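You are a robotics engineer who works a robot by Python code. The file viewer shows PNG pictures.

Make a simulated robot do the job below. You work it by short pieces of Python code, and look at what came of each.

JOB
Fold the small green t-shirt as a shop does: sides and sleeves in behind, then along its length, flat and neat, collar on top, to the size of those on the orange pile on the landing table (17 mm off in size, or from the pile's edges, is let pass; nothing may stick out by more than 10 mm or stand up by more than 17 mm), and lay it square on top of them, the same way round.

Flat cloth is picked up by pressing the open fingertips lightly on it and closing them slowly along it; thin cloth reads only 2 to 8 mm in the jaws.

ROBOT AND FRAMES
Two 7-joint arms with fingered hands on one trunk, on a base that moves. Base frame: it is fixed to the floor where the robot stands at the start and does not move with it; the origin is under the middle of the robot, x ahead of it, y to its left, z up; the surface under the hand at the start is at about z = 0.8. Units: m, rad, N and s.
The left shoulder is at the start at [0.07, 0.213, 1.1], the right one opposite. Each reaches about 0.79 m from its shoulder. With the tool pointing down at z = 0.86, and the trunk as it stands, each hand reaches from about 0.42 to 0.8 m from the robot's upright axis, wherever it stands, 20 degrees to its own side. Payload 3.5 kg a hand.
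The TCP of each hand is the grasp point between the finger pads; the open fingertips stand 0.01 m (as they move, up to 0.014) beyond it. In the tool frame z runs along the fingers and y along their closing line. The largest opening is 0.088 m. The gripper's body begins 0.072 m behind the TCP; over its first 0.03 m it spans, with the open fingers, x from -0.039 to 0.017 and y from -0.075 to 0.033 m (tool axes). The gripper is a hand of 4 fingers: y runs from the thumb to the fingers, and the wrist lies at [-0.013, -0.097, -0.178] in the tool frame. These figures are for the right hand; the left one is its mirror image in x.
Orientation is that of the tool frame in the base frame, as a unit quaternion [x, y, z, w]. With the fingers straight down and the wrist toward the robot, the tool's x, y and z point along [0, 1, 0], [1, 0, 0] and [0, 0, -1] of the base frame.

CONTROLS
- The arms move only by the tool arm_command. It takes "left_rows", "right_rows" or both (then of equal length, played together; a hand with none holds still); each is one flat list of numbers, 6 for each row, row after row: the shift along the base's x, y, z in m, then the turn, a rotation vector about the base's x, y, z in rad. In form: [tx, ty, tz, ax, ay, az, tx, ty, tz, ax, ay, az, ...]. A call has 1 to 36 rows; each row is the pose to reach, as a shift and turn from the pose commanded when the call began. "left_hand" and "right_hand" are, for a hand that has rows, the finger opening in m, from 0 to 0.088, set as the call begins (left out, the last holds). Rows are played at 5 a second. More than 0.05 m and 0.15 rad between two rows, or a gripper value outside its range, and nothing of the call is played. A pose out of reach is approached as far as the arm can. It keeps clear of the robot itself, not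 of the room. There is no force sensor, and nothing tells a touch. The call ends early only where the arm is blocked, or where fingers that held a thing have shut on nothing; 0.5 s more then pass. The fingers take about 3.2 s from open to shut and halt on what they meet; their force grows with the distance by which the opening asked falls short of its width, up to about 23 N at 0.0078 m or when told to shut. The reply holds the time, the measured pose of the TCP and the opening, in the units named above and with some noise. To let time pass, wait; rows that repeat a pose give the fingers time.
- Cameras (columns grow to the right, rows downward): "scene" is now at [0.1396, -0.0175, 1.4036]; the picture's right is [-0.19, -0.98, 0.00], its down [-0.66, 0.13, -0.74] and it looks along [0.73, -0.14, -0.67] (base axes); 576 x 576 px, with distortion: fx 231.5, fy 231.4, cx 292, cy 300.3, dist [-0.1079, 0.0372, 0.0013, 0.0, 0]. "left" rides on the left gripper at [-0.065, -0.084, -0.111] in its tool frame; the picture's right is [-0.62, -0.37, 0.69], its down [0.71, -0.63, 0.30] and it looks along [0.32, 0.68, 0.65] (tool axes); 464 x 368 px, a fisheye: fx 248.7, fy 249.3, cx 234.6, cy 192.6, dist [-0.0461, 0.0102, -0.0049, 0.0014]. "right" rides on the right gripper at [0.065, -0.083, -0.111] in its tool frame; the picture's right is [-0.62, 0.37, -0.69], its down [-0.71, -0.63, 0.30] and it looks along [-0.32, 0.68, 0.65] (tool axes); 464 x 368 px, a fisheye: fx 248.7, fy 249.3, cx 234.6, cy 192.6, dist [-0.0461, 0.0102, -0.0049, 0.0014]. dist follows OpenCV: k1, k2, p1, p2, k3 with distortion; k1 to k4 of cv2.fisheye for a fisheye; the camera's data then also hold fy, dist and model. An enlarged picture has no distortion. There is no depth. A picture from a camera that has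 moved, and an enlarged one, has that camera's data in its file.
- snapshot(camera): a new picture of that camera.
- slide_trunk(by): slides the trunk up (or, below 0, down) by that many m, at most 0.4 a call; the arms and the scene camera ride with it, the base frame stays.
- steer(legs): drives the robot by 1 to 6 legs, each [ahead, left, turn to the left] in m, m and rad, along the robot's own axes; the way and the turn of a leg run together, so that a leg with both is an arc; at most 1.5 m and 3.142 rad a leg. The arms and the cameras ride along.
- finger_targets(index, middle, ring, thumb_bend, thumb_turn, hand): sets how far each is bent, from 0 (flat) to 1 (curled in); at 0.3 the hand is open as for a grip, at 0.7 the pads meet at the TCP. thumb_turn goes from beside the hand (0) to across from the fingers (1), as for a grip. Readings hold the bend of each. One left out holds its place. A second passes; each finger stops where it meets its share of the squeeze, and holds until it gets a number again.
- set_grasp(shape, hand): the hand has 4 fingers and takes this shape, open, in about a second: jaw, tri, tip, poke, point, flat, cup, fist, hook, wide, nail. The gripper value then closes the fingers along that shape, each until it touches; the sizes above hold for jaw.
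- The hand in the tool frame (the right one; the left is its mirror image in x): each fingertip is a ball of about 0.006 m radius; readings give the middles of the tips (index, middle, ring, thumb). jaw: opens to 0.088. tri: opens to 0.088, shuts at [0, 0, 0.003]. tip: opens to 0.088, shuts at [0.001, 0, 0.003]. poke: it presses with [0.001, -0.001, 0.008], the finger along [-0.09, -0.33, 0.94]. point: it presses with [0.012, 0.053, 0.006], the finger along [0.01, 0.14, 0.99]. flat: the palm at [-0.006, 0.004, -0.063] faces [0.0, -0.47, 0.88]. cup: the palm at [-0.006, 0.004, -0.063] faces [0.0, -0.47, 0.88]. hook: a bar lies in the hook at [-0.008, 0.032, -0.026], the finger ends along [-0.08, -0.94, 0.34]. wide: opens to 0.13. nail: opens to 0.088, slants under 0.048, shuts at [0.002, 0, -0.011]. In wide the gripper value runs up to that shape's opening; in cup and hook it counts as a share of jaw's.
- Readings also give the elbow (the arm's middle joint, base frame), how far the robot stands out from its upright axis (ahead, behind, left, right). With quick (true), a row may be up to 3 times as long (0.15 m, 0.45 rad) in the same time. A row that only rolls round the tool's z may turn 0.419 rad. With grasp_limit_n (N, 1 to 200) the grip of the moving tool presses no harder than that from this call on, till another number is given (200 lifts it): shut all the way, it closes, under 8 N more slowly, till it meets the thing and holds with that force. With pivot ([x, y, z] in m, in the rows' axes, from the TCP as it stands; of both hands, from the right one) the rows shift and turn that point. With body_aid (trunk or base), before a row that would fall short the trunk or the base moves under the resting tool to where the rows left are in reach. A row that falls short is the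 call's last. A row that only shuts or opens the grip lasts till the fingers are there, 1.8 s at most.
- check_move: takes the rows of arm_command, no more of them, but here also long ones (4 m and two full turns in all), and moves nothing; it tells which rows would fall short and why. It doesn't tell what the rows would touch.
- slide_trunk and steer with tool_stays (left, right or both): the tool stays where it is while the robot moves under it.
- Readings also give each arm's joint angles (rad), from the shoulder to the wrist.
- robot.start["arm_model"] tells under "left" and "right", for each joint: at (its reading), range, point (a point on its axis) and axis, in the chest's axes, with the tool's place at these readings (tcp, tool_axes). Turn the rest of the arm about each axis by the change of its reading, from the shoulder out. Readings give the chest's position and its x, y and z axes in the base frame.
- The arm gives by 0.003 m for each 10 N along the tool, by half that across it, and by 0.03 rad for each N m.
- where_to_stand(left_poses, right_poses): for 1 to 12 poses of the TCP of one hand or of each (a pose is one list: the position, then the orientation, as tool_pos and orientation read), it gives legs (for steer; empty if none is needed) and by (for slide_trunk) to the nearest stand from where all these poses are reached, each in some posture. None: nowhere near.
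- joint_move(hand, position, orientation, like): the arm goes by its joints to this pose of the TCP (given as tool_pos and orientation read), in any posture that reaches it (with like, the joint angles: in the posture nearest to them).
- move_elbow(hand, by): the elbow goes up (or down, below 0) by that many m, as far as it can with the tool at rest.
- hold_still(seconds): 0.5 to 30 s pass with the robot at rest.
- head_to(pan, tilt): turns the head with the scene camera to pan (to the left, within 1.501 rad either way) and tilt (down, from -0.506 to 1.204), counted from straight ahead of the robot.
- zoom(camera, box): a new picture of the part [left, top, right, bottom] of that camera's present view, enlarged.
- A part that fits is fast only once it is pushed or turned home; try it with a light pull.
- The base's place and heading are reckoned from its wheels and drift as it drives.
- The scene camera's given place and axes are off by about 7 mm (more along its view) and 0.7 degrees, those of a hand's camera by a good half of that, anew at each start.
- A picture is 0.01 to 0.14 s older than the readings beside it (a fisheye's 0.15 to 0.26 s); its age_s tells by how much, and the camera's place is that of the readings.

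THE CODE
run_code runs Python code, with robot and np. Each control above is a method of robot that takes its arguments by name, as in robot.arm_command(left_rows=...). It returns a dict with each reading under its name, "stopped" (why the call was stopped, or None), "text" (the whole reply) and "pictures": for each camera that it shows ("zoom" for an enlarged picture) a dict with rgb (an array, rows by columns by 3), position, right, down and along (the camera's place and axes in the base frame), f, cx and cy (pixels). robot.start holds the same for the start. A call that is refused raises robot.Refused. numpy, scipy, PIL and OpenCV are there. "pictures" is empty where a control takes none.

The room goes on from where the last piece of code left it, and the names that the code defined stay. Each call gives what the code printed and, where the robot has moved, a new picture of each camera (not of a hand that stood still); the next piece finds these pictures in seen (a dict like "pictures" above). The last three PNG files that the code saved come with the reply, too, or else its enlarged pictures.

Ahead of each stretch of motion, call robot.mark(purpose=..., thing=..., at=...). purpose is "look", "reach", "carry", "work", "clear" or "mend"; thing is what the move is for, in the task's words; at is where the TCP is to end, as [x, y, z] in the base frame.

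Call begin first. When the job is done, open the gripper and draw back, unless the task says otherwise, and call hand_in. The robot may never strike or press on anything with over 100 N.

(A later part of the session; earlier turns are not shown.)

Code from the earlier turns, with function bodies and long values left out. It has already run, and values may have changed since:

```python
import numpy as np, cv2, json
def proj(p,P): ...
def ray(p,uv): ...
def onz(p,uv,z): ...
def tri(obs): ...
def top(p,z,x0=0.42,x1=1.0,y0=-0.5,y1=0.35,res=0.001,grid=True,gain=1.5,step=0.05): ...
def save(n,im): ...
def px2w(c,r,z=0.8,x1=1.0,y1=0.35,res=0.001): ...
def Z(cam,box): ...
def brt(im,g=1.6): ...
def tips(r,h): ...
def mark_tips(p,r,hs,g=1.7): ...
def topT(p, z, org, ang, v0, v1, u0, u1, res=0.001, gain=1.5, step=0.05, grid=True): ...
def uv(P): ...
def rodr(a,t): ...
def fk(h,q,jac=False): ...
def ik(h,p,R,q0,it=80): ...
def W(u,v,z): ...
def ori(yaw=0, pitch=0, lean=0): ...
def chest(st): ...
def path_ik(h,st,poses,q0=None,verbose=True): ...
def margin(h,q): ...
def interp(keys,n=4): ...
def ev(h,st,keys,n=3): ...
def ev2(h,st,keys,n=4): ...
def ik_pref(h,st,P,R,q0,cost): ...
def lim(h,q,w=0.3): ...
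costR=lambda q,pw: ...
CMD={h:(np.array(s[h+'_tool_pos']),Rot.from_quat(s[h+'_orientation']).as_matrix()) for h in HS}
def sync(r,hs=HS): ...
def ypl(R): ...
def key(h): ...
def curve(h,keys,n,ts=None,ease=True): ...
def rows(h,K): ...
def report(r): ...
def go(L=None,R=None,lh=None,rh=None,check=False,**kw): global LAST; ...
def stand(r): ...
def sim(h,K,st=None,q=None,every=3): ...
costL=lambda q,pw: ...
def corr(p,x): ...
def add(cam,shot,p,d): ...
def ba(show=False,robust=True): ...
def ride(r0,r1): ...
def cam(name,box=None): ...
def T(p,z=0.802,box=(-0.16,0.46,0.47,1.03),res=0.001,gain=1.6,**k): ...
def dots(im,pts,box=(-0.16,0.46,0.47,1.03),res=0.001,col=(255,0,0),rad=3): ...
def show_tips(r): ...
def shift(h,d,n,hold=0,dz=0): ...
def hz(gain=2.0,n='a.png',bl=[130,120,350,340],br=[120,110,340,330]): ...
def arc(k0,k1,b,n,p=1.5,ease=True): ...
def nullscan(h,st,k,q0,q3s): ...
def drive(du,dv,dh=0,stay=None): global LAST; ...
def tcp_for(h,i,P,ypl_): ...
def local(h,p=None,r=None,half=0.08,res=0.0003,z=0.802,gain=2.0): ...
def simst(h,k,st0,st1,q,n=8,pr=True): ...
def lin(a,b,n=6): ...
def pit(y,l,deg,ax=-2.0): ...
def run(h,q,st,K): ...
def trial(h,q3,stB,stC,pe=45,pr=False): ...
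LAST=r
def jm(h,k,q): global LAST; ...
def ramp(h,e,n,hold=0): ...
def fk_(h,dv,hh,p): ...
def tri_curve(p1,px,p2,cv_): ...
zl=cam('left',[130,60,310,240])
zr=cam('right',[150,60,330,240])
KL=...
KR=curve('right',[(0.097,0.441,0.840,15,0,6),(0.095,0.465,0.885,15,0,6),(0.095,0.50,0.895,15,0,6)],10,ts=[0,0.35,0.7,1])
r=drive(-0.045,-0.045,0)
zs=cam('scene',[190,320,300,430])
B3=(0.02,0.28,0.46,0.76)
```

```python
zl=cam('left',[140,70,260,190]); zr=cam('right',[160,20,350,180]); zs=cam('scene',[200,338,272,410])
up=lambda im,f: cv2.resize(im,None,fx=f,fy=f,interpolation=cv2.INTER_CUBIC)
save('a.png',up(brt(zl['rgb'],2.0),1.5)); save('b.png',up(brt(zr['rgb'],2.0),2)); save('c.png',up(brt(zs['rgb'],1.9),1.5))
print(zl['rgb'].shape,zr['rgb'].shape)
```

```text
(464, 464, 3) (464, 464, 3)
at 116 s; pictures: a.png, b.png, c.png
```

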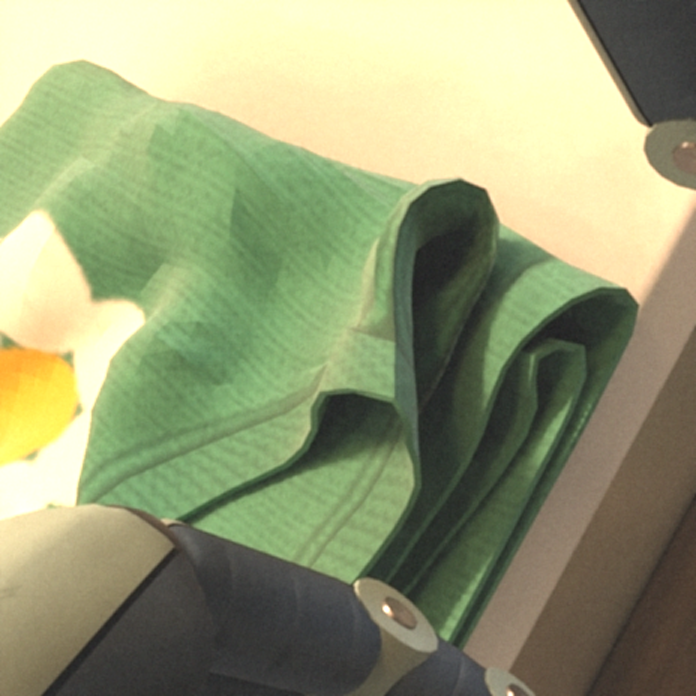

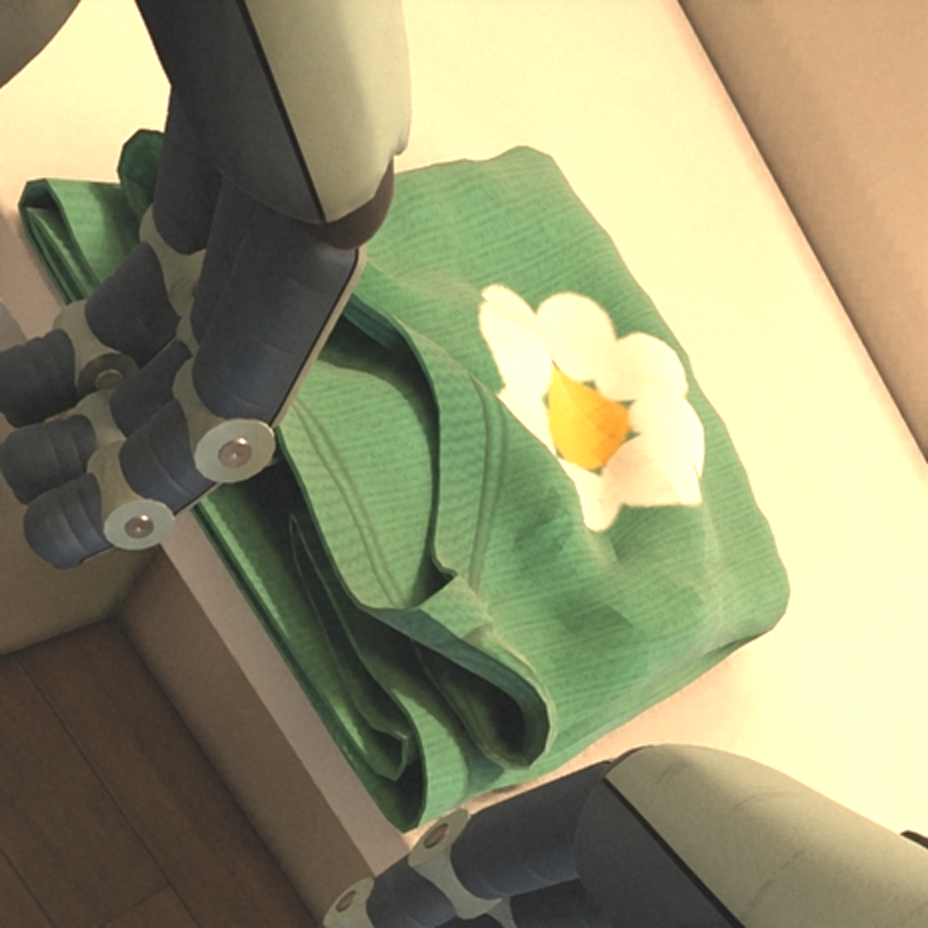

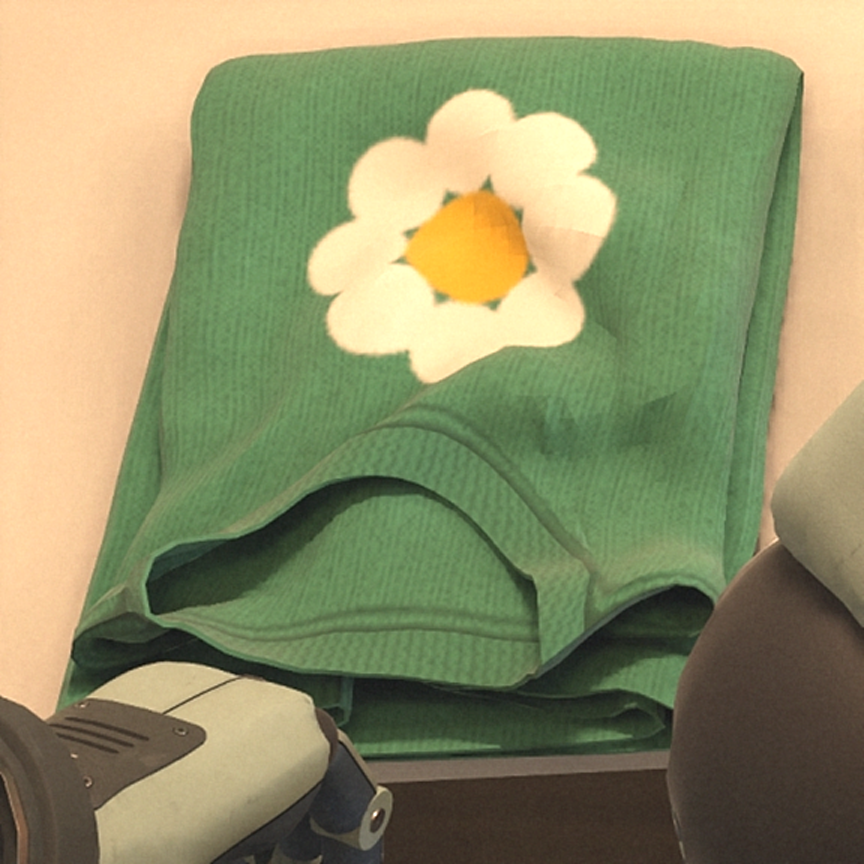

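```python
A=lambda *a: np.array(a,float)
PP=dict(
 bandR=[(zs,A(535,575)/1.5),(zl,A(322,395)/1.5),(zr,A(457,575)/2)],
 tipR=[(zs,A(540,672)/1.5),(zl,A(398,402)/1.5),(zr,A(417,608)/2)],
 shoulderR=[(zs,A(690,588)/1.5),(zl,A(440,182)/1.5),(zr,A(547,705)/2)],
 flower=[(zs,A(468,248)/1.5),(zr,A(588,420)/2)],
 petalRnear=[(zs,A(583,330)/1.5),(zl,A(143,313)/1.5),(zr,A(600,527)/2)],
 petalRfar=[(zs,A(616,215)/1.5),(zl,A(42,212)/1.5),(zr,A(700,503)/2)],
 petalL=[(zs,A(308,270)/1.5),(zr,A(540,312)/2)],
 petalLnear=[(zs,A(330,335)/1.5),(zr,A(490,287)/2)],
 farR=[(zs,A(795,62)/1.5),(zl,A(70,63)/1.5),(zr,A(788,595)/2)],
 farL=[(zs,A(210,66)/1.5),(zr,A(530,148)/2)],
 hemR=[(zl,A(635,305)/1.5),(zr,A(405,830)/2)],
 hemRin=[(zs,A(668,712)/1.5),(zl,A(583,348)/1.5),(zr,A(400,778)/2)],
 shoulderL=[(zs,A(74,640)/1.5),(zr,A(135,135)/2)])
for n,o in PP.items():
    X,e=tri(o); print(n,uv(X).round(4),e)
print(uv(onz(zs,A(500,754)/1.5,0.802)),uv(onz(zr,A(25,200)/2,0.806)))
```

```text
bandR [0.1183 0.5319 0.8271] [0.0014, 0.0028, 0.0035]
tipR [0.1143 0.504  0.8338] [0.0011, 0.0019, 0.0029]
shoulderR [0.0788 0.5221 0.8352] [0.0019, 0.0031, 0.0042]
flower [0.1491 0.6365 0.8209] [0.0008, 0.0008]
petalRnear [0.1146 0.6063 0.8229] [0.0018, 0.0013, 0.0031]
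petalRfar [0.1052 0.6321 0.8397] [0.0015, 0.0012, 0.0026]
petalL [0.186  0.6272 0.8289] [0.0044, 0.0044]
petalLnear [0.1836 0.6014 0.8331] [0.004, 0.004]
farR [0.0609 0.6976 0.8215] [0.0043, 0.0018, 0.006]
farL [0.241  0.7041 0.8193] [0.0069, 0.0069]
hemR [0.0755 0.496  0.8018] [0.0022, 0.0022]
hemRin [0.0856 0.5084 0.7972] [0.0014, 0.0021, 0.0026]
shoulderL [0.2372 0.5213 0.8222] [0.005, 0.005]
[[0.12713373 0.49928409 0.802     ]] [[0.24012959 0.49323991 0.806     ]]
at 116 s; pictures: none, as the robot has not moved
```

```python
def gp(h,p,lean=14,ax=0.0):
    return pit(0,-lean if h=='left' else lean,p,ax)
UC=dict(left=0.217,right=0.093)
def seq(h,pg):
    u=UC[h]; return [[u,0.52,0.80]+gp(h,pg-5),[u,0.485,0.805]+gp(h,pg),[u,0.56,0.92]+gp(h,pg-12),[u,0.60,1.05]+gp(h,pg-25)]
def trial2(h,q3,st,pg,pr=False):
    S=seq(h,pg); best=None
    for q0 in (np.array([1.6,0,q3,1.3,0,0.8,0]),np.array([0.8,0.3,q3,1.3,0,0,1.5*np.sign(q3)]),np.array([0.8,0.3,q3,1.3,0,0,-1.5*np.sign(q3)])):
        q,e,pw=ik_pref(h,st,W(*S[0][:3]),ori(*S[0][3:]),q0,lambda q,pw: np.r_[5*(q[2]-q3)])
        if best is None or e+0.1*abs(q[2]-q3)<best[1]+0.1*abs(best[0][2]-q3)-1e-4: best=(q,e,pw)
    O=[best]
    for a,b in zip(S[:-1],S[1:]): O+=run(h,O[-1][0],st,lin(a,b,3))
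    if pr:
        for i in (0,3,6,9): print('   ',O[i][0].round(2),O[i][2][3].round(2),O[i][2][4].round(2))
    return np.round([max(o[1] for o in O),min(margin(h,o[0]) for o in O),min(o[0][3] for o in O),max(abs(o[0][5]) for o in O),max(o[2][3][0] for o in O),max(o[2][4][0] for o in O)],2)
for st in ((0.03,-0.12,8,1.0),(0.03,-0.15,8,0.92),(0.03,-0.10,8,0.92)):
    print(st)
    for q3 in (-0.2,0.0,0.2,0.4,2.3): print(' L',q3,trial2('left',q3,st,60))
    for q3 in (0.2,0.5,0.9,1.5,2.3): print(' R',q3,trial2('right',q3,st,60))
```

```text
(0.03, -0.12, 8, 1.0)
 L -0.2 [0.   0.05 1.17 1.53 0.3  0.32]
 L 0.0 [0.   0.03 1.17 1.5  0.32 0.34]
 L 0.2 [0.   0.03 1.17 1.03 0.37 0.34]
 L 0.4 [0.   0.12 1.16 0.89 0.4  0.34]
 L 2.3 [0.   0.03 1.03 0.68 0.42 0.32]
 R 0.2 [ 0.    0.03  1.24  1.62 -0.02  0.09]
 R 0.5 [ 0.    0.04  1.24  1.62 -0.05  0.07]
 R 0.9 [ 0.    0.03  1.18  1.62 -0.09 -0.03]
 R 1.5 [ 0.    0.03  1.21  1.17 -0.15  0.01]
 R 2.3 [ 0.    0.03  1.21  1.18 -0.12  0.03]
(0.03, -0.15, 8, 0.92)
 L -0.2 [0.   0.09 0.6  1.32 0.27 0.29]
 L 0.0 [0.   0.3  0.64 1.21 0.31 0.32]
 L 0.2 [0.   0.4  0.65 1.05 0.35 0.33]
 L 0.4 [0.   0.44 0.63 0.92 0.38 0.34]
 L 2.3 [0.   0.03 0.15 0.61 0.43 0.32]
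 R 0.2 [ 0.    0.04  0.82  1.17 -0.03  0.08]
 R 0.5 [ 0.    0.24  0.79  1.34 -0.07  0.06]
 R 0.9 [ 0.    0.44  0.59  1.42 -0.12 -0.02]
 R 1.5 [ 0.    0.04  0.72  1.09 -0.12 -0.01]
 R 2.3 [ 0.    0.03  0.72  1.1  -0.12  0.02]
(0.03, -0.1, 8, 0.92)
 L -0.2 [0.01 0.03 1.1  1.43 0.29 0.32]
 L 0.0 [0.   0.03 1.11 1.16 0.36 0.34]
 L 0.2 [0.   0.04 1.11 1.02 0.37 0.34]
 L 0.4 [0.   0.2  1.1  0.9  0.41 0.34]
 L 2.3 [0.   0.04 0.89 0.72 0.45 0.33]
 R 0.2 [ 0.02  0.03  1.16  1.11 -0.02  0.09]
 R 0.5 [ 0.02  0.03  1.16  1.12 -0.02  0.09]
 R 0.9 [ 0.    0.03  1.03  1.68 -0.1  -0.02]
 R 1.5 [ 0.    0.03  1.03  1.27 -0.14  0.02]
 R 2.3 [ 0.    0.03  1.03  1.25 -0.13  0.03]
at 116 s; pictures: none, as the robot has not moved
```

```python
def trial3(h,q3,st,st2,pg=60,pa=40,pe=50,pr=False):
    u=UC[h]; u2=u-0.33
    S=[[u,0.535,0.79]+gp(h,pg),[u,0.49,0.808]+gp(h,pg),[u,0.54,0.92]+gp(h,(pg+pa)/2),[u,0.59,1.03]+gp(h,pa)]
    S2=[[u2,0.785,1.0]+gp(h,pa),[u2,0.74,0.99]+gp(h,pa),[u2,0.59,0.848]+gp(h,pe),[u2,0.53,0.85]+gp(h,pe)]
    q,e,pw=ik_pref(h,st,W(*S[0][:3]),ori(*S[0][3:]),np.array([1.8,0,q3,1.0,0,0.8,0]),lambda q,pw: np.r_[5*(q[2]-q3)])
    O=[(q,e,pw)]
    for a,b in zip(S[:-1],S[1:]): O+=run(h,O[-1][0],st,lin(a,b,3))
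    n1=len(O); a=np.array(S[-1]); a[:2]+=np.array(st2[:2])-st[:2]; S2=[list(a)]+S2
    for a,b in zip(S2[:-1],S2[1:]): O+=run(h,O[-1][0],st2,lin(a,b,4))
    if pr:
        for i in (0,3,9,13,21,25): print('   ',O[i][0].round(2),O[i][2][3].round(2),O[i][2][4].round(2))
    return np.round([max(o[1] for o in O),min(margin(h,o[0]) for o in O),min(o[0][3] for o in O),max(abs(o[0][5]) for o in O),max(o[2][3][0] for o in O[:n1])],2)
for st,st2 in (((0.03,-0.14,10,0.88),(-0.29,0.02,10,0.88)),((0.03,-0.14,10,0.82),(-0.29,0.03,10,0.82)),((0.0,-0.13,13,0.86),(-0.30,0.03,13,0.86))):
    print(st,st2)
    for q3 in (0.0,0.2,0.4): print(' L',q3,trial3('left',q3,st,st2))
    for q3 in (0.5,0.8,1.1,1.5): print(' R',q3,trial3('right',q3,st,st2))
```

```text
(0.03, -0.14, 10, 0.88) (-0.29, 0.02, 10, 0.88)
 L 0.0 [0.   0.2  0.54 1.12 0.3 ]
 L 0.2 [0.   0.2  0.55 1.   0.35]
 L 0.4 [0.   0.19 0.54 0.94 0.39]
 R 0.5 [ 0.    0.03  0.92  1.3  -0.07]
 R 0.8 [ 0.    0.2   0.86  1.73 -0.14]
 R 1.1 [ 0.    0.04  0.89  1.72 -0.13]
 R 1.5 [ 0.    0.03  0.89  1.72 -0.13]
(0.03, -0.14, 10, 0.82) (-0.29, 0.03, 10, 0.82)
 L 0.0 [0.   0.1  0.2  1.02 0.28]
 L 0.2 [0.   0.1  0.2  0.93 0.33]
 L 0.4 [0.   0.1  0.2  0.85 0.38]
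 R 0.5 [ 0.    0.13  0.73  1.1  -0.08]
 R 0.8 [ 0.    0.03  0.52  1.32 -0.1 ]
 R 1.1 [ 0.01  0.03  0.68  1.81 -0.11]
 R 1.5 [ 0.01  0.03  0.69  1.81 -0.11]
(0.0, -0.13, 13, 0.86) (-0.3, 0.03, 13, 0.86)
 L 0.0 [0.   0.18 0.22 1.03 0.28]
 L 0.2 [0.   0.21 0.29 0.91 0.33]
 L 0.4 [0.   0.21 0.29 0.88 0.37]
 R 0.5 [ 0.    0.05  0.98  1.12 -0.07]
 R 0.8 [ 0.    0.03  0.88  1.45 -0.15]
 R 1.1 [ 0.    0.03  0.95  1.84 -0.14]
 R 1.5 [ 0.    0.03  0.95  1.84 -0.14]
at 116 s; pictures: none, as the robot has not moved
```

```python
LEAN=dict(left=14,right=14)
def gp(h,p,ax=0.0): return pit(0,-LEAN[h] if h=='left' else LEAN[h],p,ax)
st,st2=(0.03,-0.14,10,0.87),(-0.29,0.03,10,0.87)
for ln in (14,22,30):
    LEAN['right']=ln
    for q3 in (0.3,0.45,0.6): print(' R',ln,q3,trial3('right',q3,st,st2,pr=(q3==0.45)))
for ln in (6,14):
    LEAN['left']=ln
    for q3 in (0.1,0.25): print(' L',ln,q3,trial3('left',q3,st,st2,pr=(q3==0.1)))
```

```text
R 14 0.3 [ 0.    0.03  0.99  1.06 -0.02]
    [ 2.17 -0.18  0.45  1.62  0.82  1.12  0.55] [-0.06  0.2   1.01] [0.06 0.3  0.85]
    [ 2.18 -0.07  0.69  1.79  1.18  1.21  0.68] [-0.09  0.21  1.02] [0.07 0.26 0.86]
    [ 2.5  -0.07  0.48  1.01  0.44 -0.07  0.  ] [-0.1   0.15  1.09] [0.02 0.34 1.11]
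    [ 2.41 -0.05  0.45  0.97  0.39 -0.03 -0.02] [-0.42  0.34  1.07] [-0.31  0.53  1.08]
    [ 2.61 -0.21  0.66  2.12  1.1   0.83  0.93] [-0.38  0.28  1.1 ] [-0.26  0.34  0.92]
    [ 2.71 -0.33  0.8   2.31  1.34  0.71  1.28] [-0.35  0.24  1.11] [-0.26  0.28  0.91]
 R 14 0.45 [ 0.    0.07  0.97  1.21 -0.06]
 R 14 0.6 [ 0.    0.03  0.93  1.35 -0.11]
 R 22 0.3 [ 0.    0.05  1.05  1.28 -0.07]
    [ 2.13  0.13  0.45  1.7  -0.15  1.22 -0.39] [-0.15  0.23  1.  ] [-0.03  0.33  0.84]
    [ 2.2   0.19  0.54  1.9  -0.09  1.32 -0.43] [-0.17  0.22  1.02] [-0.03  0.29  0.86]
    [ 2.25  0.24  1.23  1.    0.68  0.22 -0.57] [-0.17  0.2   1.05] [-0.02  0.35  1.11]
    [ 2.18  0.25  1.19  0.97  0.6   0.22 -0.61] [-0.49  0.38  1.03] [-0.35  0.55  1.08]
    [2.06 0.44 1.3  2.14 1.25 1.21 0.21] [-0.54  0.4   0.99] [-0.32  0.38  0.94]
    [ 2.61 -0.2   0.81  2.35  1.44  0.92  1.34] [-0.38  0.28  1.1 ] [-0.28  0.29  0.91]
 R 22 0.45 [ 0.    0.03  0.97  1.32 -0.15]
 R 22 0.6 [ 0.    0.03  0.94  1.61 -0.17]
 R 30 0.3 [ 0.    0.12  1.04  1.41 -0.15]
    [ 2.    0.27  0.45  1.64 -0.73  1.06 -0.89] [-0.18  0.24  0.97] [-0.08  0.35  0.8 ]
    [ 2.11  0.24  0.39  1.84 -0.86  1.18 -0.99] [-0.18  0.23  1.  ] [-0.08  0.31  0.81]
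    [ 2.25  0.32  1.19  1.08  0.53  0.17 -0.51] [-0.19  0.2   1.04] [-0.04  0.36  1.1 ]
    [ 2.17  0.32  1.16  1.03  0.44  0.16 -0.55] [-0.51  0.39  1.02] [-0.37  0.56  1.07]
    [ 2.2   0.59  0.94  2.2   0.2   1.18 -0.51] [-0.59  0.37  1.01] [-0.39  0.41  0.91]
    [ 1.32  0.69  2.03  2.4   0.73  1.4  -0.85] [-0.61  0.4   0.82] [-0.4   0.37  0.9 ]
 R 30 0.45 [ 0.    0.12  1.03  1.4  -0.18]
 R 30 0.6 [ 0.    0.12  1.02  1.4  -0.2 ]
    [ 2.2  -0.09  0.1   1.6  -0.27  1.08 -0.2 ] [0.27 0.15 1.02] [0.27 0.29 0.85]
    [ 2.34 -0.11  0.07  1.83 -0.33  1.18 -0.21] [0.26 0.12 1.05] [0.27 0.26 0.87]
    [ 2.4  -0.06  0.29  0.82  0.03 -0.24 -0.08] [0.26 0.11 1.07] [0.25 0.33 1.1 ]
    [ 2.27 -0.1   0.29  0.68  0.04 -0.25 -0.08] [-0.06  0.31  1.04] [-0.08  0.53  1.07]
    [ 2.66  0.04  0.26  2.14 -0.07  0.97 -0.15] [-0.03  0.22  1.12] [-0.07  0.36  0.95]
    [ 2.79  0.08  0.26  2.38 -0.07  1.07 -0.15] [-0.03  0.18  1.14] [-0.07  0.3   0.95]
 L 6 0.1 [0.   0.14 0.68 1.18 0.28]
 L 6 0.25 [0.   0.14 0.65 1.13 0.35]
    [ 2.12  0.05  0.1   1.52 -0.69  0.96 -0.54] [0.31 0.15 1.  ] [0.32 0.3  0.83]
    [ 2.24  0.03  0.02  1.75 -0.86  1.05 -0.65] [0.3  0.13 1.03] [0.32 0.26 0.85]
    [ 2.36  0.02  0.34  0.8  -0.08 -0.26 -0.06] [0.29 0.11 1.06] [0.28 0.34 1.09]
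    [ 2.23 -0.03  0.35  0.65 -0.08 -0.27 -0.07] [-0.04  0.31  1.03] [-0.05  0.53  1.06]
    [ 2.59  0.21  0.18  2.11 -0.47  0.88 -0.52] [0.02 0.22 1.1 ] [-0.02  0.36  0.93]
    [ 2.69  0.27  0.12  2.35 -0.64  0.96 -0.73] [0.03 0.2  1.11] [-0.01  0.31  0.92]
 L 14 0.1 [0.   0.16 0.65 1.05 0.32]
 L 14 0.25 [0.   0.16 0.65 0.96 0.36]
at 116 s; pictures: none, as the robot has not moved
```

```python
for st,st2 in (((0.03,-0.15,10,0.87),(-0.28,-0.01,10,0.87)),((0.03,-0.15,8,0.90),(-0.28,-0.02,8,0.90))):
  print(st,st2)
  for ln in (14,17):
    LEAN['right']=ln
    for q3 in (0.4,0.5): print(' R',ln,q3,trial3('right',q3,st,st2,58,52,50,pr=(q3==0.5 and ln==14)))
  for ln in (12,):
    LEAN['left']=ln
    for q3 in (0.1,0.2): print(' L',ln,q3,trial3('left',q3,st,st2,58,52,50,pr=(q3==0.1)))
```

```text
(0.03, -0.15, 10, 0.87) (-0.28, -0.01, 10, 0.87)
 R 14 0.4 [ 0.    0.2   0.9   1.12 -0.06]
    [ 2.17 -0.08  0.5   1.61  0.65  1.1   0.31] [-0.09  0.2   1.01] [0.04 0.3  0.86]
    [2.18 0.03 0.73 1.78 0.95 1.2  0.38] [-0.11  0.2   1.02] [0.05 0.26 0.88]
    [ 2.47 -0.02  0.54  1.14  0.43  0.28 -0.06] [-0.11  0.15  1.09] [0.02 0.33 1.08]
    [ 2.28 -0.02  0.47  0.89  0.3   0.22 -0.14] [-0.42  0.33  1.04] [-0.31  0.52  1.04]
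    [2.47 0.02 0.7  2.   0.97 0.93 0.55] [-0.43  0.29  1.09] [-0.28  0.35  0.94]
    [ 2.53 -0.08  0.82  2.2   1.37  0.87  0.99] [-0.4   0.27  1.1 ] [-0.26  0.29  0.92]
 R 14 0.5 [ 0.    0.1   0.89  1.2  -0.09]
 R 17 0.4 [ 0.    0.25  0.92  1.19 -0.08]
 R 17 0.5 [ 0.    0.03  0.91  1.25 -0.11]
    [ 2.14  0.    0.1   1.51 -0.52  0.94 -0.38] [0.3  0.14 1.01] [0.3  0.3  0.85]
    [ 2.28 -0.01  0.04  1.74 -0.64  1.03 -0.45] [0.29 0.12 1.04] [0.31 0.26 0.87]
    [ 2.38  0.01  0.29  0.96 -0.13  0.09 -0.09] [0.29 0.1  1.06] [0.28 0.32 1.07]
    [ 1.94 -0.13  0.36  0.2  -0.08 -0.21 -0.14] [-0.06  0.31  0.95] [-0.06  0.52  1.01]
    [ 2.57 -0.03  0.13  1.95 -0.33  0.87 -0.17] [-0.04  0.2   1.1 ] [-0.04  0.36  0.94]
    [ 2.7  -0.02  0.09  2.2  -0.45  0.98 -0.28] [-0.04  0.17  1.12] [-0.03  0.3   0.94]
 L 12 0.1 [0.   0.16 0.2  1.03 0.3 ]
 L 12 0.2 [0.   0.2  0.23 0.99 0.33]
(0.03, -0.15, 8, 0.9) (-0.28, -0.02, 8, 0.9)
 R 14 0.4 [ 0.    0.16  0.81  1.18 -0.06]
    [ 2.07 -0.12  0.5   1.54  0.6   1.14  0.27] [-0.08  0.2   1.02] [0.04 0.3  0.86]
    [2.09 0.   0.73 1.73 0.87 1.26 0.3 ] [-0.11  0.21  1.03] [0.04 0.26 0.88]
    [ 2.43 -0.05  0.55  1.16  0.41  0.34 -0.04] [-0.11  0.15  1.11] [0.02 0.33 1.08]
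    [ 2.18 -0.07  0.47  0.8   0.27  0.23 -0.14] [-0.41  0.33  1.05] [-0.31  0.52  1.04]
    [2.35 0.02 0.73 1.93 0.94 1.01 0.47] [-0.44  0.3   1.09] [-0.28  0.36  0.94]
    [ 2.37 -0.1   0.84  2.11  1.44  0.97  0.99] [-0.4   0.28  1.1 ] [-0.26  0.29  0.93]
 R 14 0.5 [ 0.    0.03  0.8   1.26 -0.08]
 R 17 0.4 [ 0.    0.13  0.83  1.24 -0.07]
 R 17 0.5 [ 0.    0.03  0.82  1.3  -0.11]
    [ 2.06  0.07  0.1   1.51 -0.62  0.98 -0.52] [0.31 0.16 1.01] [0.31 0.3  0.84]
    [ 2.19  0.05  0.01  1.74 -0.79  1.08 -0.62] [0.3  0.14 1.05] [0.31 0.26 0.86]
    [ 2.39  0.1   0.34  1.1  -0.11  0.19 -0.2 ] [0.3 0.1 1.1] [0.28 0.33 1.07]
    [ 2.   -0.05  0.36  0.45 -0.09 -0.04 -0.18] [-0.05  0.3   1.  ] [-0.05  0.52  1.03]
    [ 2.44  0.15  0.22  1.94 -0.36  0.91 -0.42] [0.01 0.22 1.11] [-0.03  0.36  0.93]
    [ 2.55  0.16  0.14  2.19 -0.53  1.03 -0.56] [0.01 0.2  1.13] [-0.02  0.31  0.93]
 L 12 0.1 [0.   0.32 0.45 1.08 0.32]
 L 12 0.2 [0.   0.32 0.46 1.02 0.35]
at 116 s; pictures: none, as the robot has not moved
```

```python
kL=[(0.185,0.46,0.875,-17,-6,-6),(0.209,0.565,0.872,-12,0,-6),(0.212,0.580,0.850,-12,0,-6)]
kR=[(0.072,0.447,0.870,12,-6,6),(0.090,0.556,0.868,8,0,6),(0.092,0.572,0.846,8,0,6)]
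KL=curve('left',kL,13,ts=[0,0.3,0.75,1]); KR=curve('right',kR,13,ts=[0,0.3,0.75,1])
sim('left',KL,every=6); sim('right',KR,every=6); print(robot.check_move(left_rows=rows('left',KL),right_rows=rows('right',KR))['text'])
```

```text
l 0 [  0.167   0.43    0.843 -19.948  -9.605  -6.474] e 0.0 q [ 2.21 -0.01  0.02  2.21 -0.31  0.38 -0.5 ] elb [0.24 0.35 1.32] j5 [0.24 0.38 1.1 ]
l 6 [  0.201   0.524   0.874 -13.5    -1.793  -6.   ] e 0.0 q [ 2.23  0.06 -0.01  1.99 -0.31  0.29 -0.41] elb [0.26 0.34 1.33] j5 [0.27 0.42 1.12]
l 12 [  0.212   0.58    0.85  -12.      0.     -6.   ] e 0.0 q [ 2.08  0.06  0.    1.73 -0.3   0.22 -0.36] elb [0.27 0.36 1.29] j5 [0.28 0.46 1.09]
r 0 [ 0.058  0.415  0.838 14.292 -9.693  5.992] e 0.0 q [ 1.93 -0.07  0.89  2.12  0.88  0.49  0.42] elb [-0.13  0.43  1.26] j5 [0.02 0.36 1.1 ]
r 6 [ 0.084  0.513  0.869  9.207 -1.784  6.   ] e 0.0 q [ 1.97 -0.07  0.88  1.86  0.86  0.41  0.31] elb [-0.13  0.42  1.27] j5 [0.04 0.41 1.12]
r 12 [0.092 0.572 0.846 8.    0.    6.   ] e 0.0 q [ 1.87 -0.08  0.8   1.6   0.75  0.38  0.14] elb [-0.13  0.43  1.24] j5 [0.04 0.46 1.09]
every row is in reach
left fingertips at the last pose, as now bent (base frame): [[0.631, -0.032, 0.848], [0.639, -0.02, 0.846], [0.647, -0.008, 0.848], [0.598, -0.004, 0.847]]
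right fingertips at the last pose, as now bent (base frame): [[0.587, -0.123, 0.843], [0.584, -0.137, 0.841], [0.582, -0.151, 0.844], [0.544, -0.118, 0.843]]
at 116 s; pictures: scene
```

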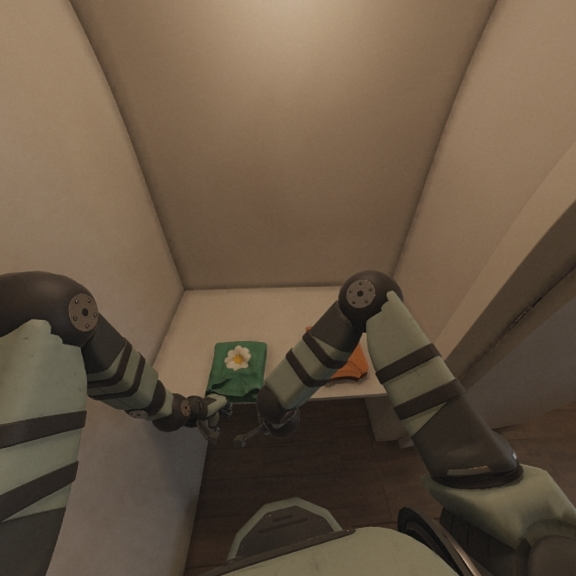

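```python
robot.mark(purpose='reach',thing='top of the folded green t-shirt',at=[float(x) for x in W(*KR[-1][:3])])
r=go(KL,KR,lh=0.075,rh=0.075)
save('a.png',np.hstack([local('left',half=0.11,res=0.0004,z=0.826),local('right',half=0.11,res=0.0004,z=0.821)]))
```

```text
t 118.7 stopped None base [0.0503, -0.0291, -0.238] chest z 1.1695
left uvz [0.2115 0.5796 0.8502] d(mm) [-0.5 -0.4  0.2] ypl [-12.1   0.1  -6.1] w 0.0758 elbow [0.269 0.361 1.289] q [ 2.09  0.06  0.01  1.74 -0.29  0.23 -0.36]
right uvz [0.0916 0.5716 0.8457] d(mm) [-0.4 -0.4 -0.3] ypl [8.2 0.1 5.8] w 0.0762 elbow [-0.125  0.431  1.238] q [ 1.88 -0.08  0.8   1.62  0.75  0.39  0.15]
at 119 s; pictures: scene, right, left, a.png
```

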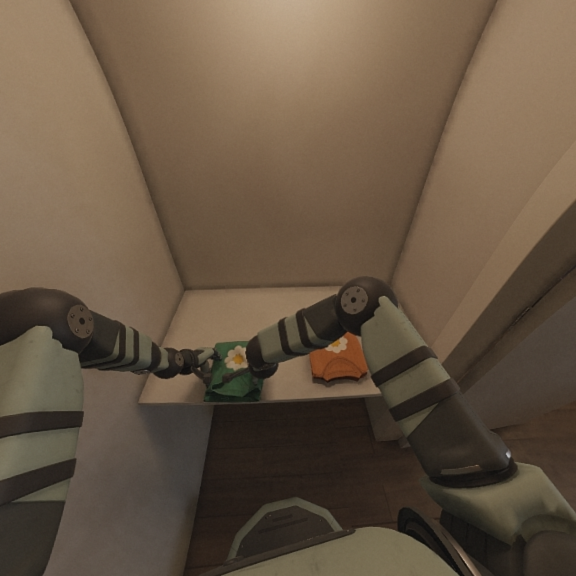

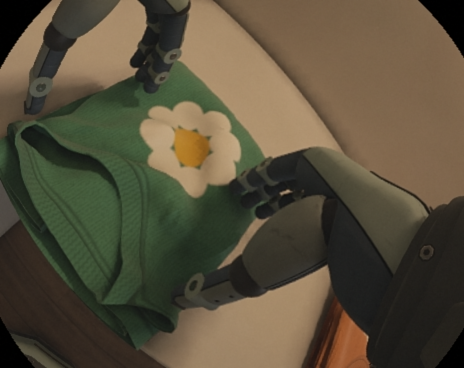

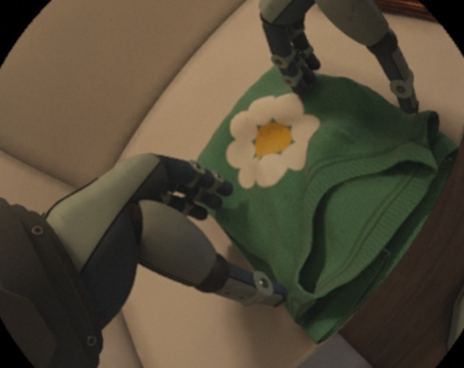

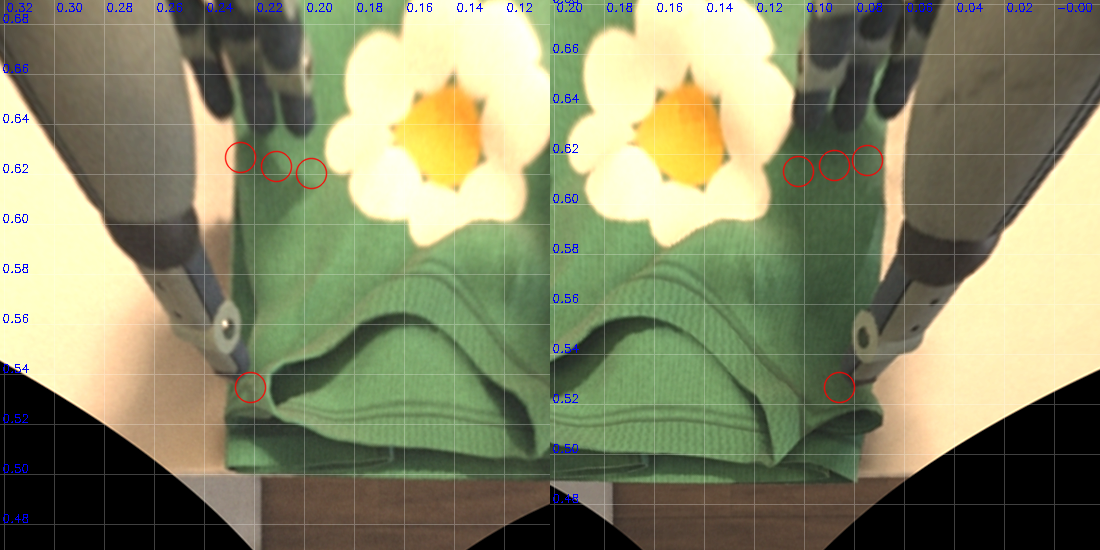

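```python
zl=cam('left',[250,240,370,360]); zr=cam('right',[0,95,120,215]); zs=cam('scene',[198,365,240,407])
save('a.png',np.hstack([brt(zl['rgb'],2.3),brt(zr['rgb'],2.3),cv2.resize(brt(zs['rgb'],2.3),(464,464))]))
```

```text
at 119 s; pictures: a.png
```

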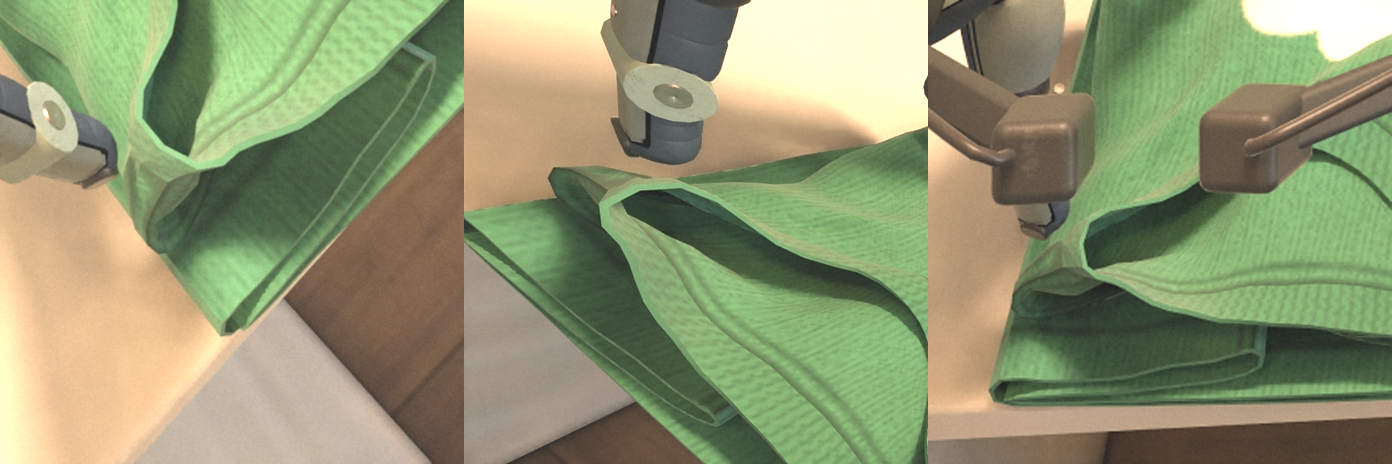

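```python
kL=[(0.206,0.590,0.842,-12,0,-6),(0.210,0.590,0.832,-12,0,-6),(0.223,0.590,0.826,-12,0,-6)]
kR=[(0.091,0.576,0.838,8,0,6),(0.087,0.576,0.828,8,0,6),(0.074,0.576,0.821,8,0,6)]
KL=curve('left',kL,9,ts=[0,0.25,0.55,1]); KR=curve('right',kR,9,ts=[0,0.25,0.55,1])
robot.mark(purpose='work',thing='smooth the folded green t-shirt',at=[float(x) for x in W(*KR[-1][:3])])
r=go(KL,KR)
zs=cam('scene',[195,330,285,420]); save('a.png',brt(zs['rgb'],1.9)); hz(n='b.png',bl=[170,50,464,344],br=[0,50,294,344])
```

```text
t 121.0 stopped None base [0.0503, -0.0291, -0.238] chest z 1.1695
left uvz [0.2224 0.5896 0.8264] d(mm) [-0.6 -0.4  0.4] ypl [-12.1   0.1  -6.1] w 0.0758 elbow [0.276 0.37  1.264] q [ 2.    0.08 -0.    1.65 -0.31  0.22 -0.37]
right uvz [0.0741 0.5753 0.821 ] d(mm) [ 0.1 -0.7  0. ] ypl [ 8.2 -0.   5.9] w 0.0755 elbow [-0.133  0.436  1.223] q [ 1.83 -0.05  0.74  1.62  0.68  0.43  0.11]
at 121 s; pictures: scene, right, left, a.png, b.png
```

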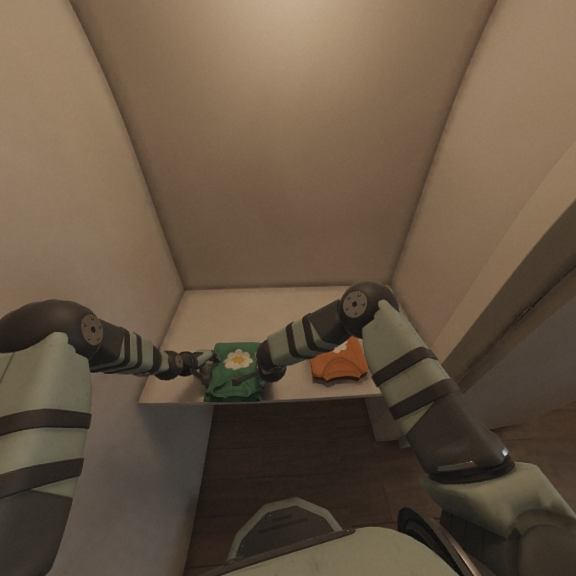

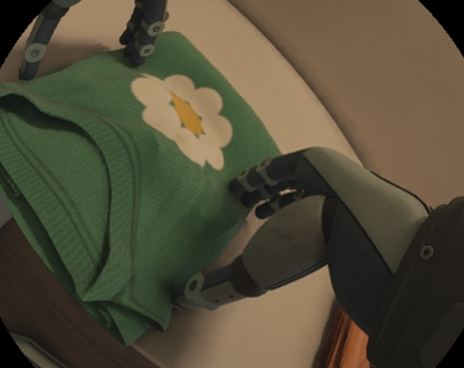

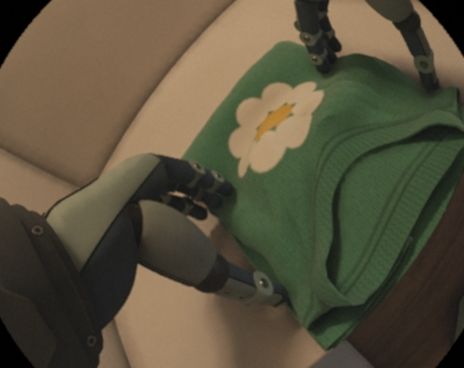

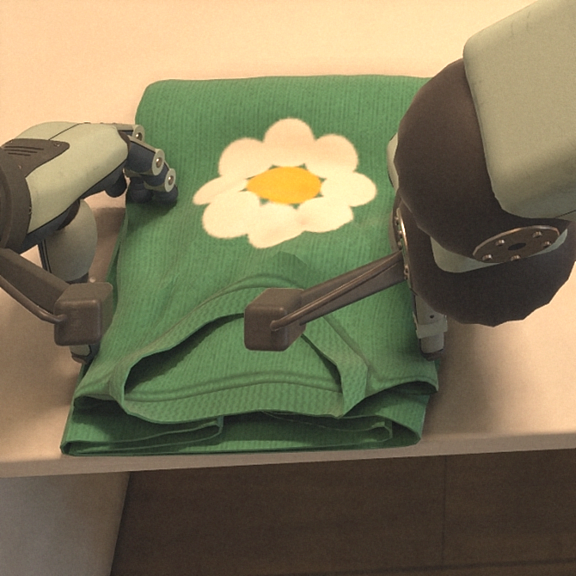

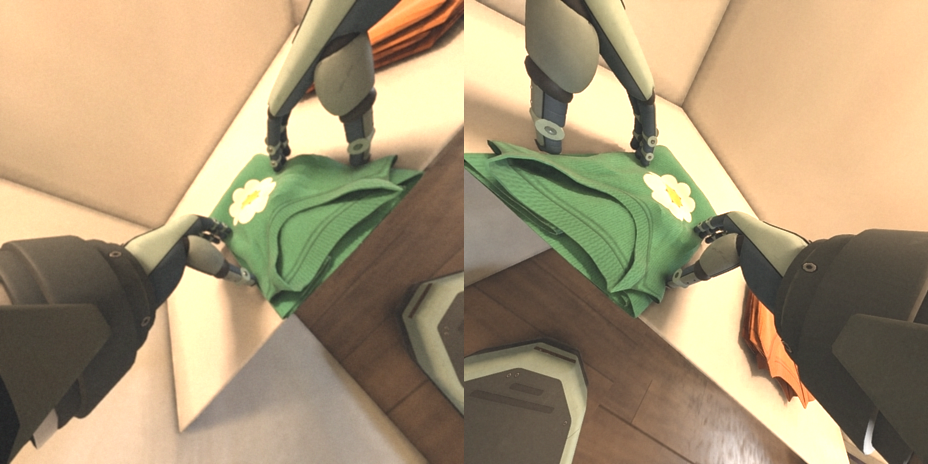

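```python
KL=curve('left',[(0.224,0.588,0.845,-12,0,-6),(0.222,0.580,0.868,-12,0,-6)],5); KR=curve('right',[(0.073,0.574,0.840,8,0,6),(0.068,0.566,0.864,8,0,6)],5)
robot.mark(purpose='clear',thing='hands off the folded green t-shirt',at=[float(x) for x in W(*KR[-1][:3])])
r=go(KL,KR)
zs=cam('scene',[195,330,285,420]); zl=cam('left',[190,80,430,320]); zr=cam('right',[30,70,280,320])
save('a.png',up(brt(zs['rgb'],1.9),1.5)); save('b.png',np.hstack([up(brt(zl['rgb'],2),1.5),up(brt(zr['rgb'],2),1.5)]))
```

```text
t 122.5 stopped None base [0.0503, -0.0291, -0.238] chest z 1.1695
left uvz [0.2221 0.5795 0.8685] d(mm) [ 0.1 -0.5  0.5] ypl [-12.1   0.   -6. ] w 0.0758 elbow [0.275 0.353 1.303] q [ 2.14  0.08 -0.01  1.77 -0.31  0.19 -0.37]
right uvz [0.0677 0.5661 0.8641] d(mm) [-0.3  0.1  0.1] ypl [8.2 0.1 5.8] w 0.0765 elbow [-0.145  0.43   1.26 ] q [ 1.95 -0.01  0.79  1.75  0.75  0.4   0.17]
at 122 s; pictures: scene, right, left, a.png, b.png
```

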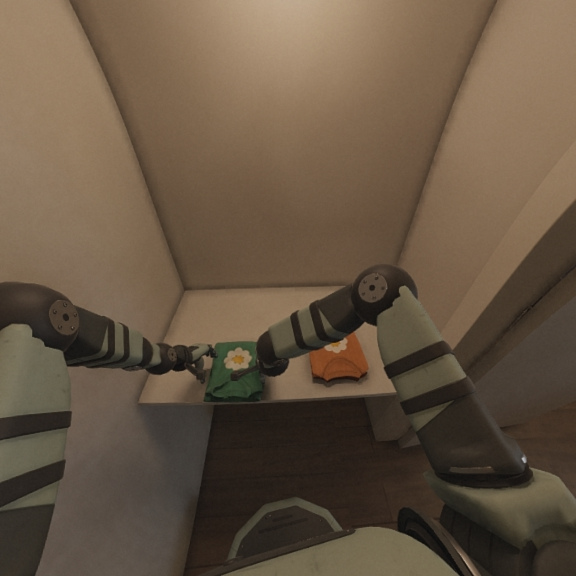

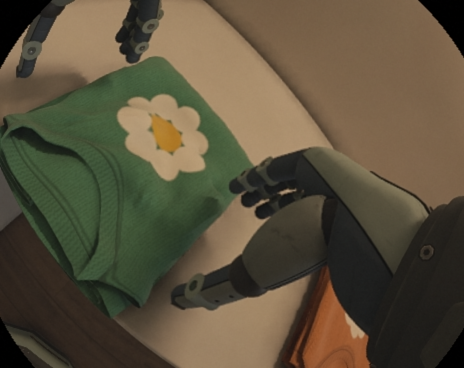

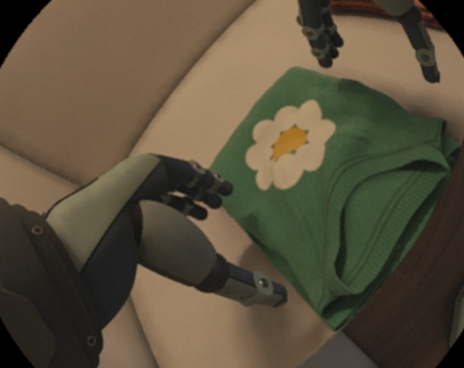

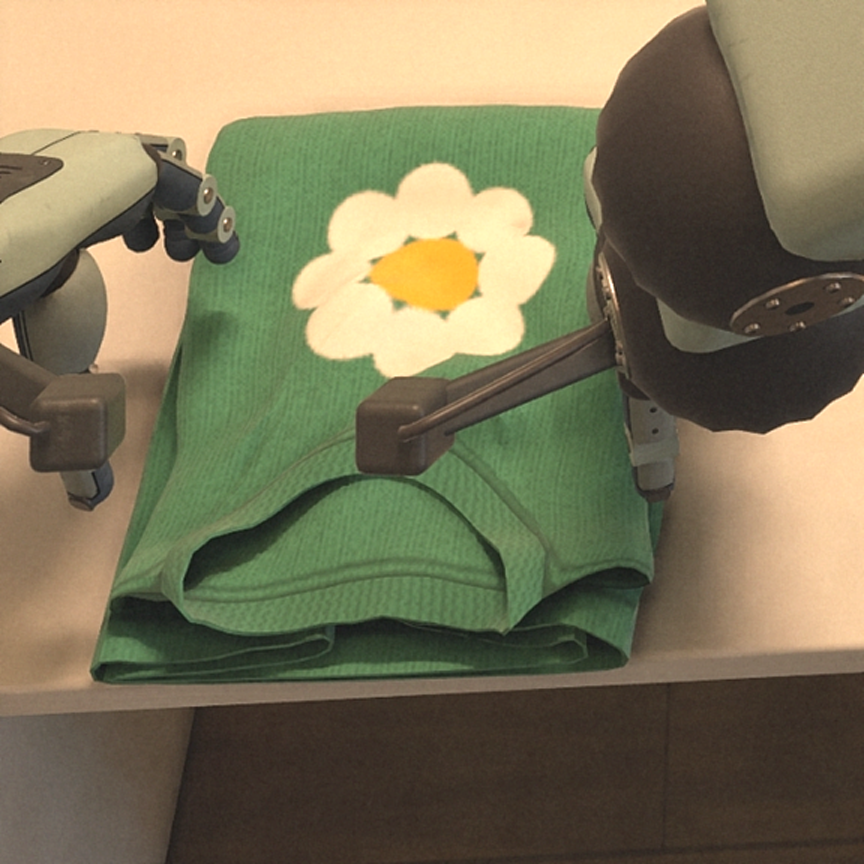

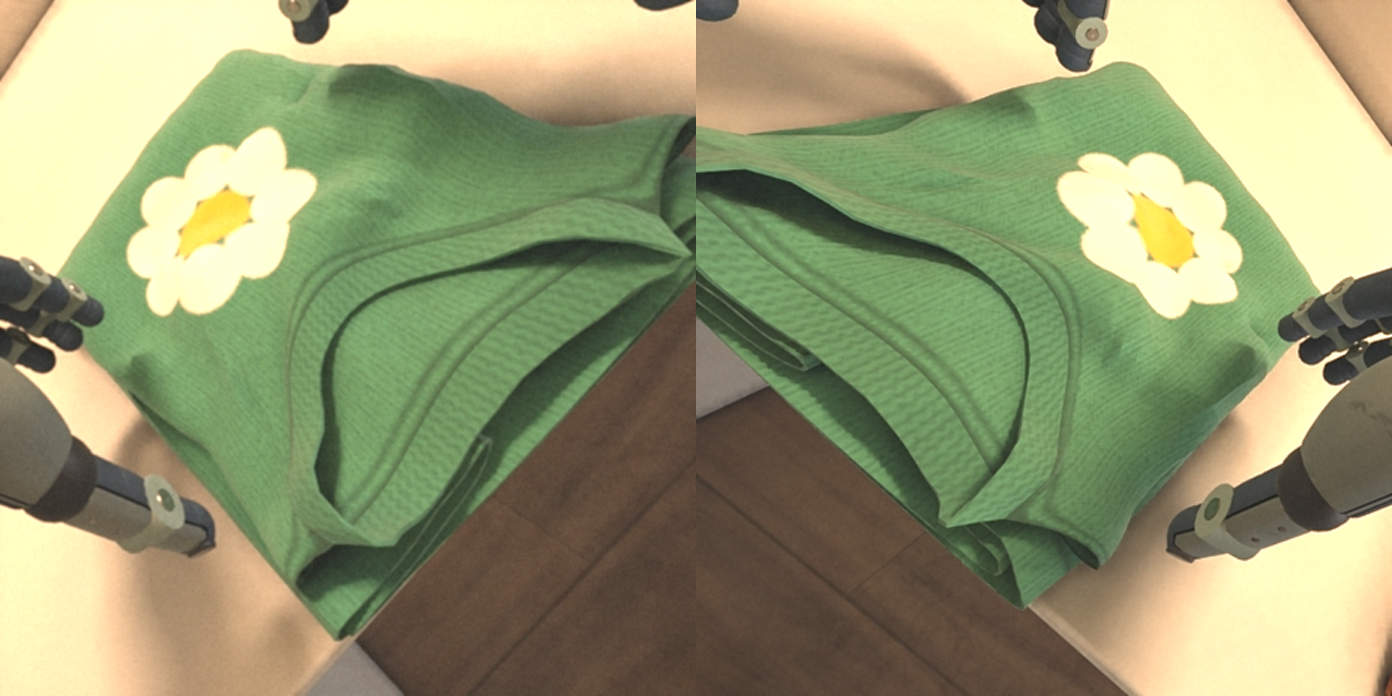

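```python
PP=dict(
 tipR=[(zs,A(504,632)/1.5),(zl,A(688,255)/1.5),(zr,A(948-696,525)/1.5)],
 tipL=[(zs,A(190,621)/1.5),(zl,A(375,543)/1.5)],
 shoulderR=[(zs,A(651,575)/1.5),(zr,A(1100-696,567)/1.5)],
 shoulderL=[(zs,A(111,597)/1.5),(zl,A(297,588)/1.5)],
 flower=[(zs,A(430,274)/1.5),(zl,A(218,219)/1.5),(zr,A(1166-696,232)/1.5)],
 petalFar=[(zs,A(437,164)/1.5),(zl,A(150,185)/1.5),(zr,A(1220-696,190)/1.5)],
 petalR=[(zs,A(556,255)/1.5),(zl,A(272,128)/1.5),(zr,A(1232-696,298)/1.5)],
 petalRn=[(zs,A(520,340)/1.5),(zl,A(316,180)/1.5),(zr,A(1176-696,318)/1.5)],
 petalL=[(zs,A(293,298)/1.5),(zl,A(160,315)/1.5),(zr,A(1082-696,157)/1.5)],
 neck=[(zs,A(370,476)/1.5),(zl,A(345,318)/1.5),(zr,A(1010-696,280)/1.5)],
 hemL=[(zs,A(93,680)/1.5),(zl,A(343,640)/1.5)],
 hemR=[(zs,A(624,668)/1.5),(zr,A(1022-696,608)/1.5)],
 flapL=[(zs,A(331,635)/1.5),(zl,A(487,440)/1.5),(zr,A(810-696,365)/1.5)],
 farL=[(zs,A(222,128)/1.5),(zr,A(1135-696,66)/1.5)],
 farR=[(zl,A(232,53)/1.5),(zr,A(1318-696,295)/1.5)])
for n,o in PP.items():
    X,e=tri(o); print(n,uv(X).round(4),e)
```

```text
tipR [0.1067 0.4962 0.8334] [0.0012, 0.0045, 0.0055]
tipL [0.2069 0.5108 0.8232] [0.0006, 0.0006]
shoulderR [0.0649 0.5104 0.8318] [0.004, 0.004]
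shoulderL [0.2305 0.5162 0.8312] [0.0006, 0.0006]
flower [0.1462 0.6285 0.8263] [0.0027, 0.0019, 0.0044]
petalFar [0.1484 0.6702 0.8351] [0.0029, 0.0022, 0.005]
petalR [0.1017 0.6325 0.8286] [0.0026, 0.0026, 0.005]
petalRn [0.1125 0.6042 0.8199] [0.0026, 0.0016, 0.0042]
petalL [0.1949 0.6234 0.8228] [0.0032, 0.0024, 0.0055]
neck [0.1568 0.5534 0.8285] [0.0012, 0.0026, 0.0033]
hemL [0.2394 0.5035 0.803 ] [0.0002, 0.0002]
hemR [0.0726 0.4906 0.8168] [0.0017, 0.0017]
flapL [0.1638 0.5035 0.8192] [0.0026, 0.0044, 0.0063]
farL [0.2385 0.7034 0.8168] [0.0054, 0.0054]
farR [0.0734 0.6761 0.8366] [0.0023, 0.0023]
at 122 s; pictures: none, as the robot has not moved
```

```python
robot.mark(purpose='reach',thing='near edge of the folded green t-shirt',at=[float(x) for x in W(0.093,0.47,0.83)])
st=stand(LAST); r=drive(0.03-st[0],-0.15-st[1],9-st[2]); sync(r)
r=robot.slide_trunk(by=-0.29); LAST=r; sync(r); report(r)
zs=cam('scene',[200,200,340,340]); save('a.png',brt(zs['rgb'],1.9))
```

```text
t 124.5 stopped None base [-0.1306, 0.0912, -0.218] chest z 1.1695
left uvz [0.2703 0.3657 0.8686] d(mm) [-7.7  2.8  0.6] ypl [-11.1   0.1  -6.1] w 0.0758 elbow [0.318 0.139 1.303] q [ 2.14  0.08 -0.01  1.77 -0.31  0.19 -0.37]
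right uvz [0.1161 0.3542 0.8642] d(mm) [-7.7  2.2  0.2] ypl [ 9.2 -0.1  5.8] w 0.0765 elbow [-0.099  0.224  1.26 ] q [ 1.95 -0.01  0.79  1.75  0.75  0.4   0.17]
[ 0.037 -0.155  9.01   1.17 ]
t 128.5 stopped None base [-0.1308, 0.0913, -0.218] chest z 0.8804
left uvz [0.2703 0.3654 0.5789] d(mm) [0. 0. 0.] ypl [-11.1   0.1  -6.1] w 0.0758 elbow [0.319 0.139 1.014] q [ 2.14  0.08 -0.01  1.77 -0.31  0.19 -0.37]
right uvz [0.116  0.3543 0.5745] d(mm) [0. 0. 0.] ypl [9.1 0.  5.9] w 0.0765 elbow [-0.099  0.223  0.97 ] q [ 1.95 -0.01  0.79  1.75  0.75  0.4   0.17]
at 129 s; pictures: scene, right, left, a.png
```

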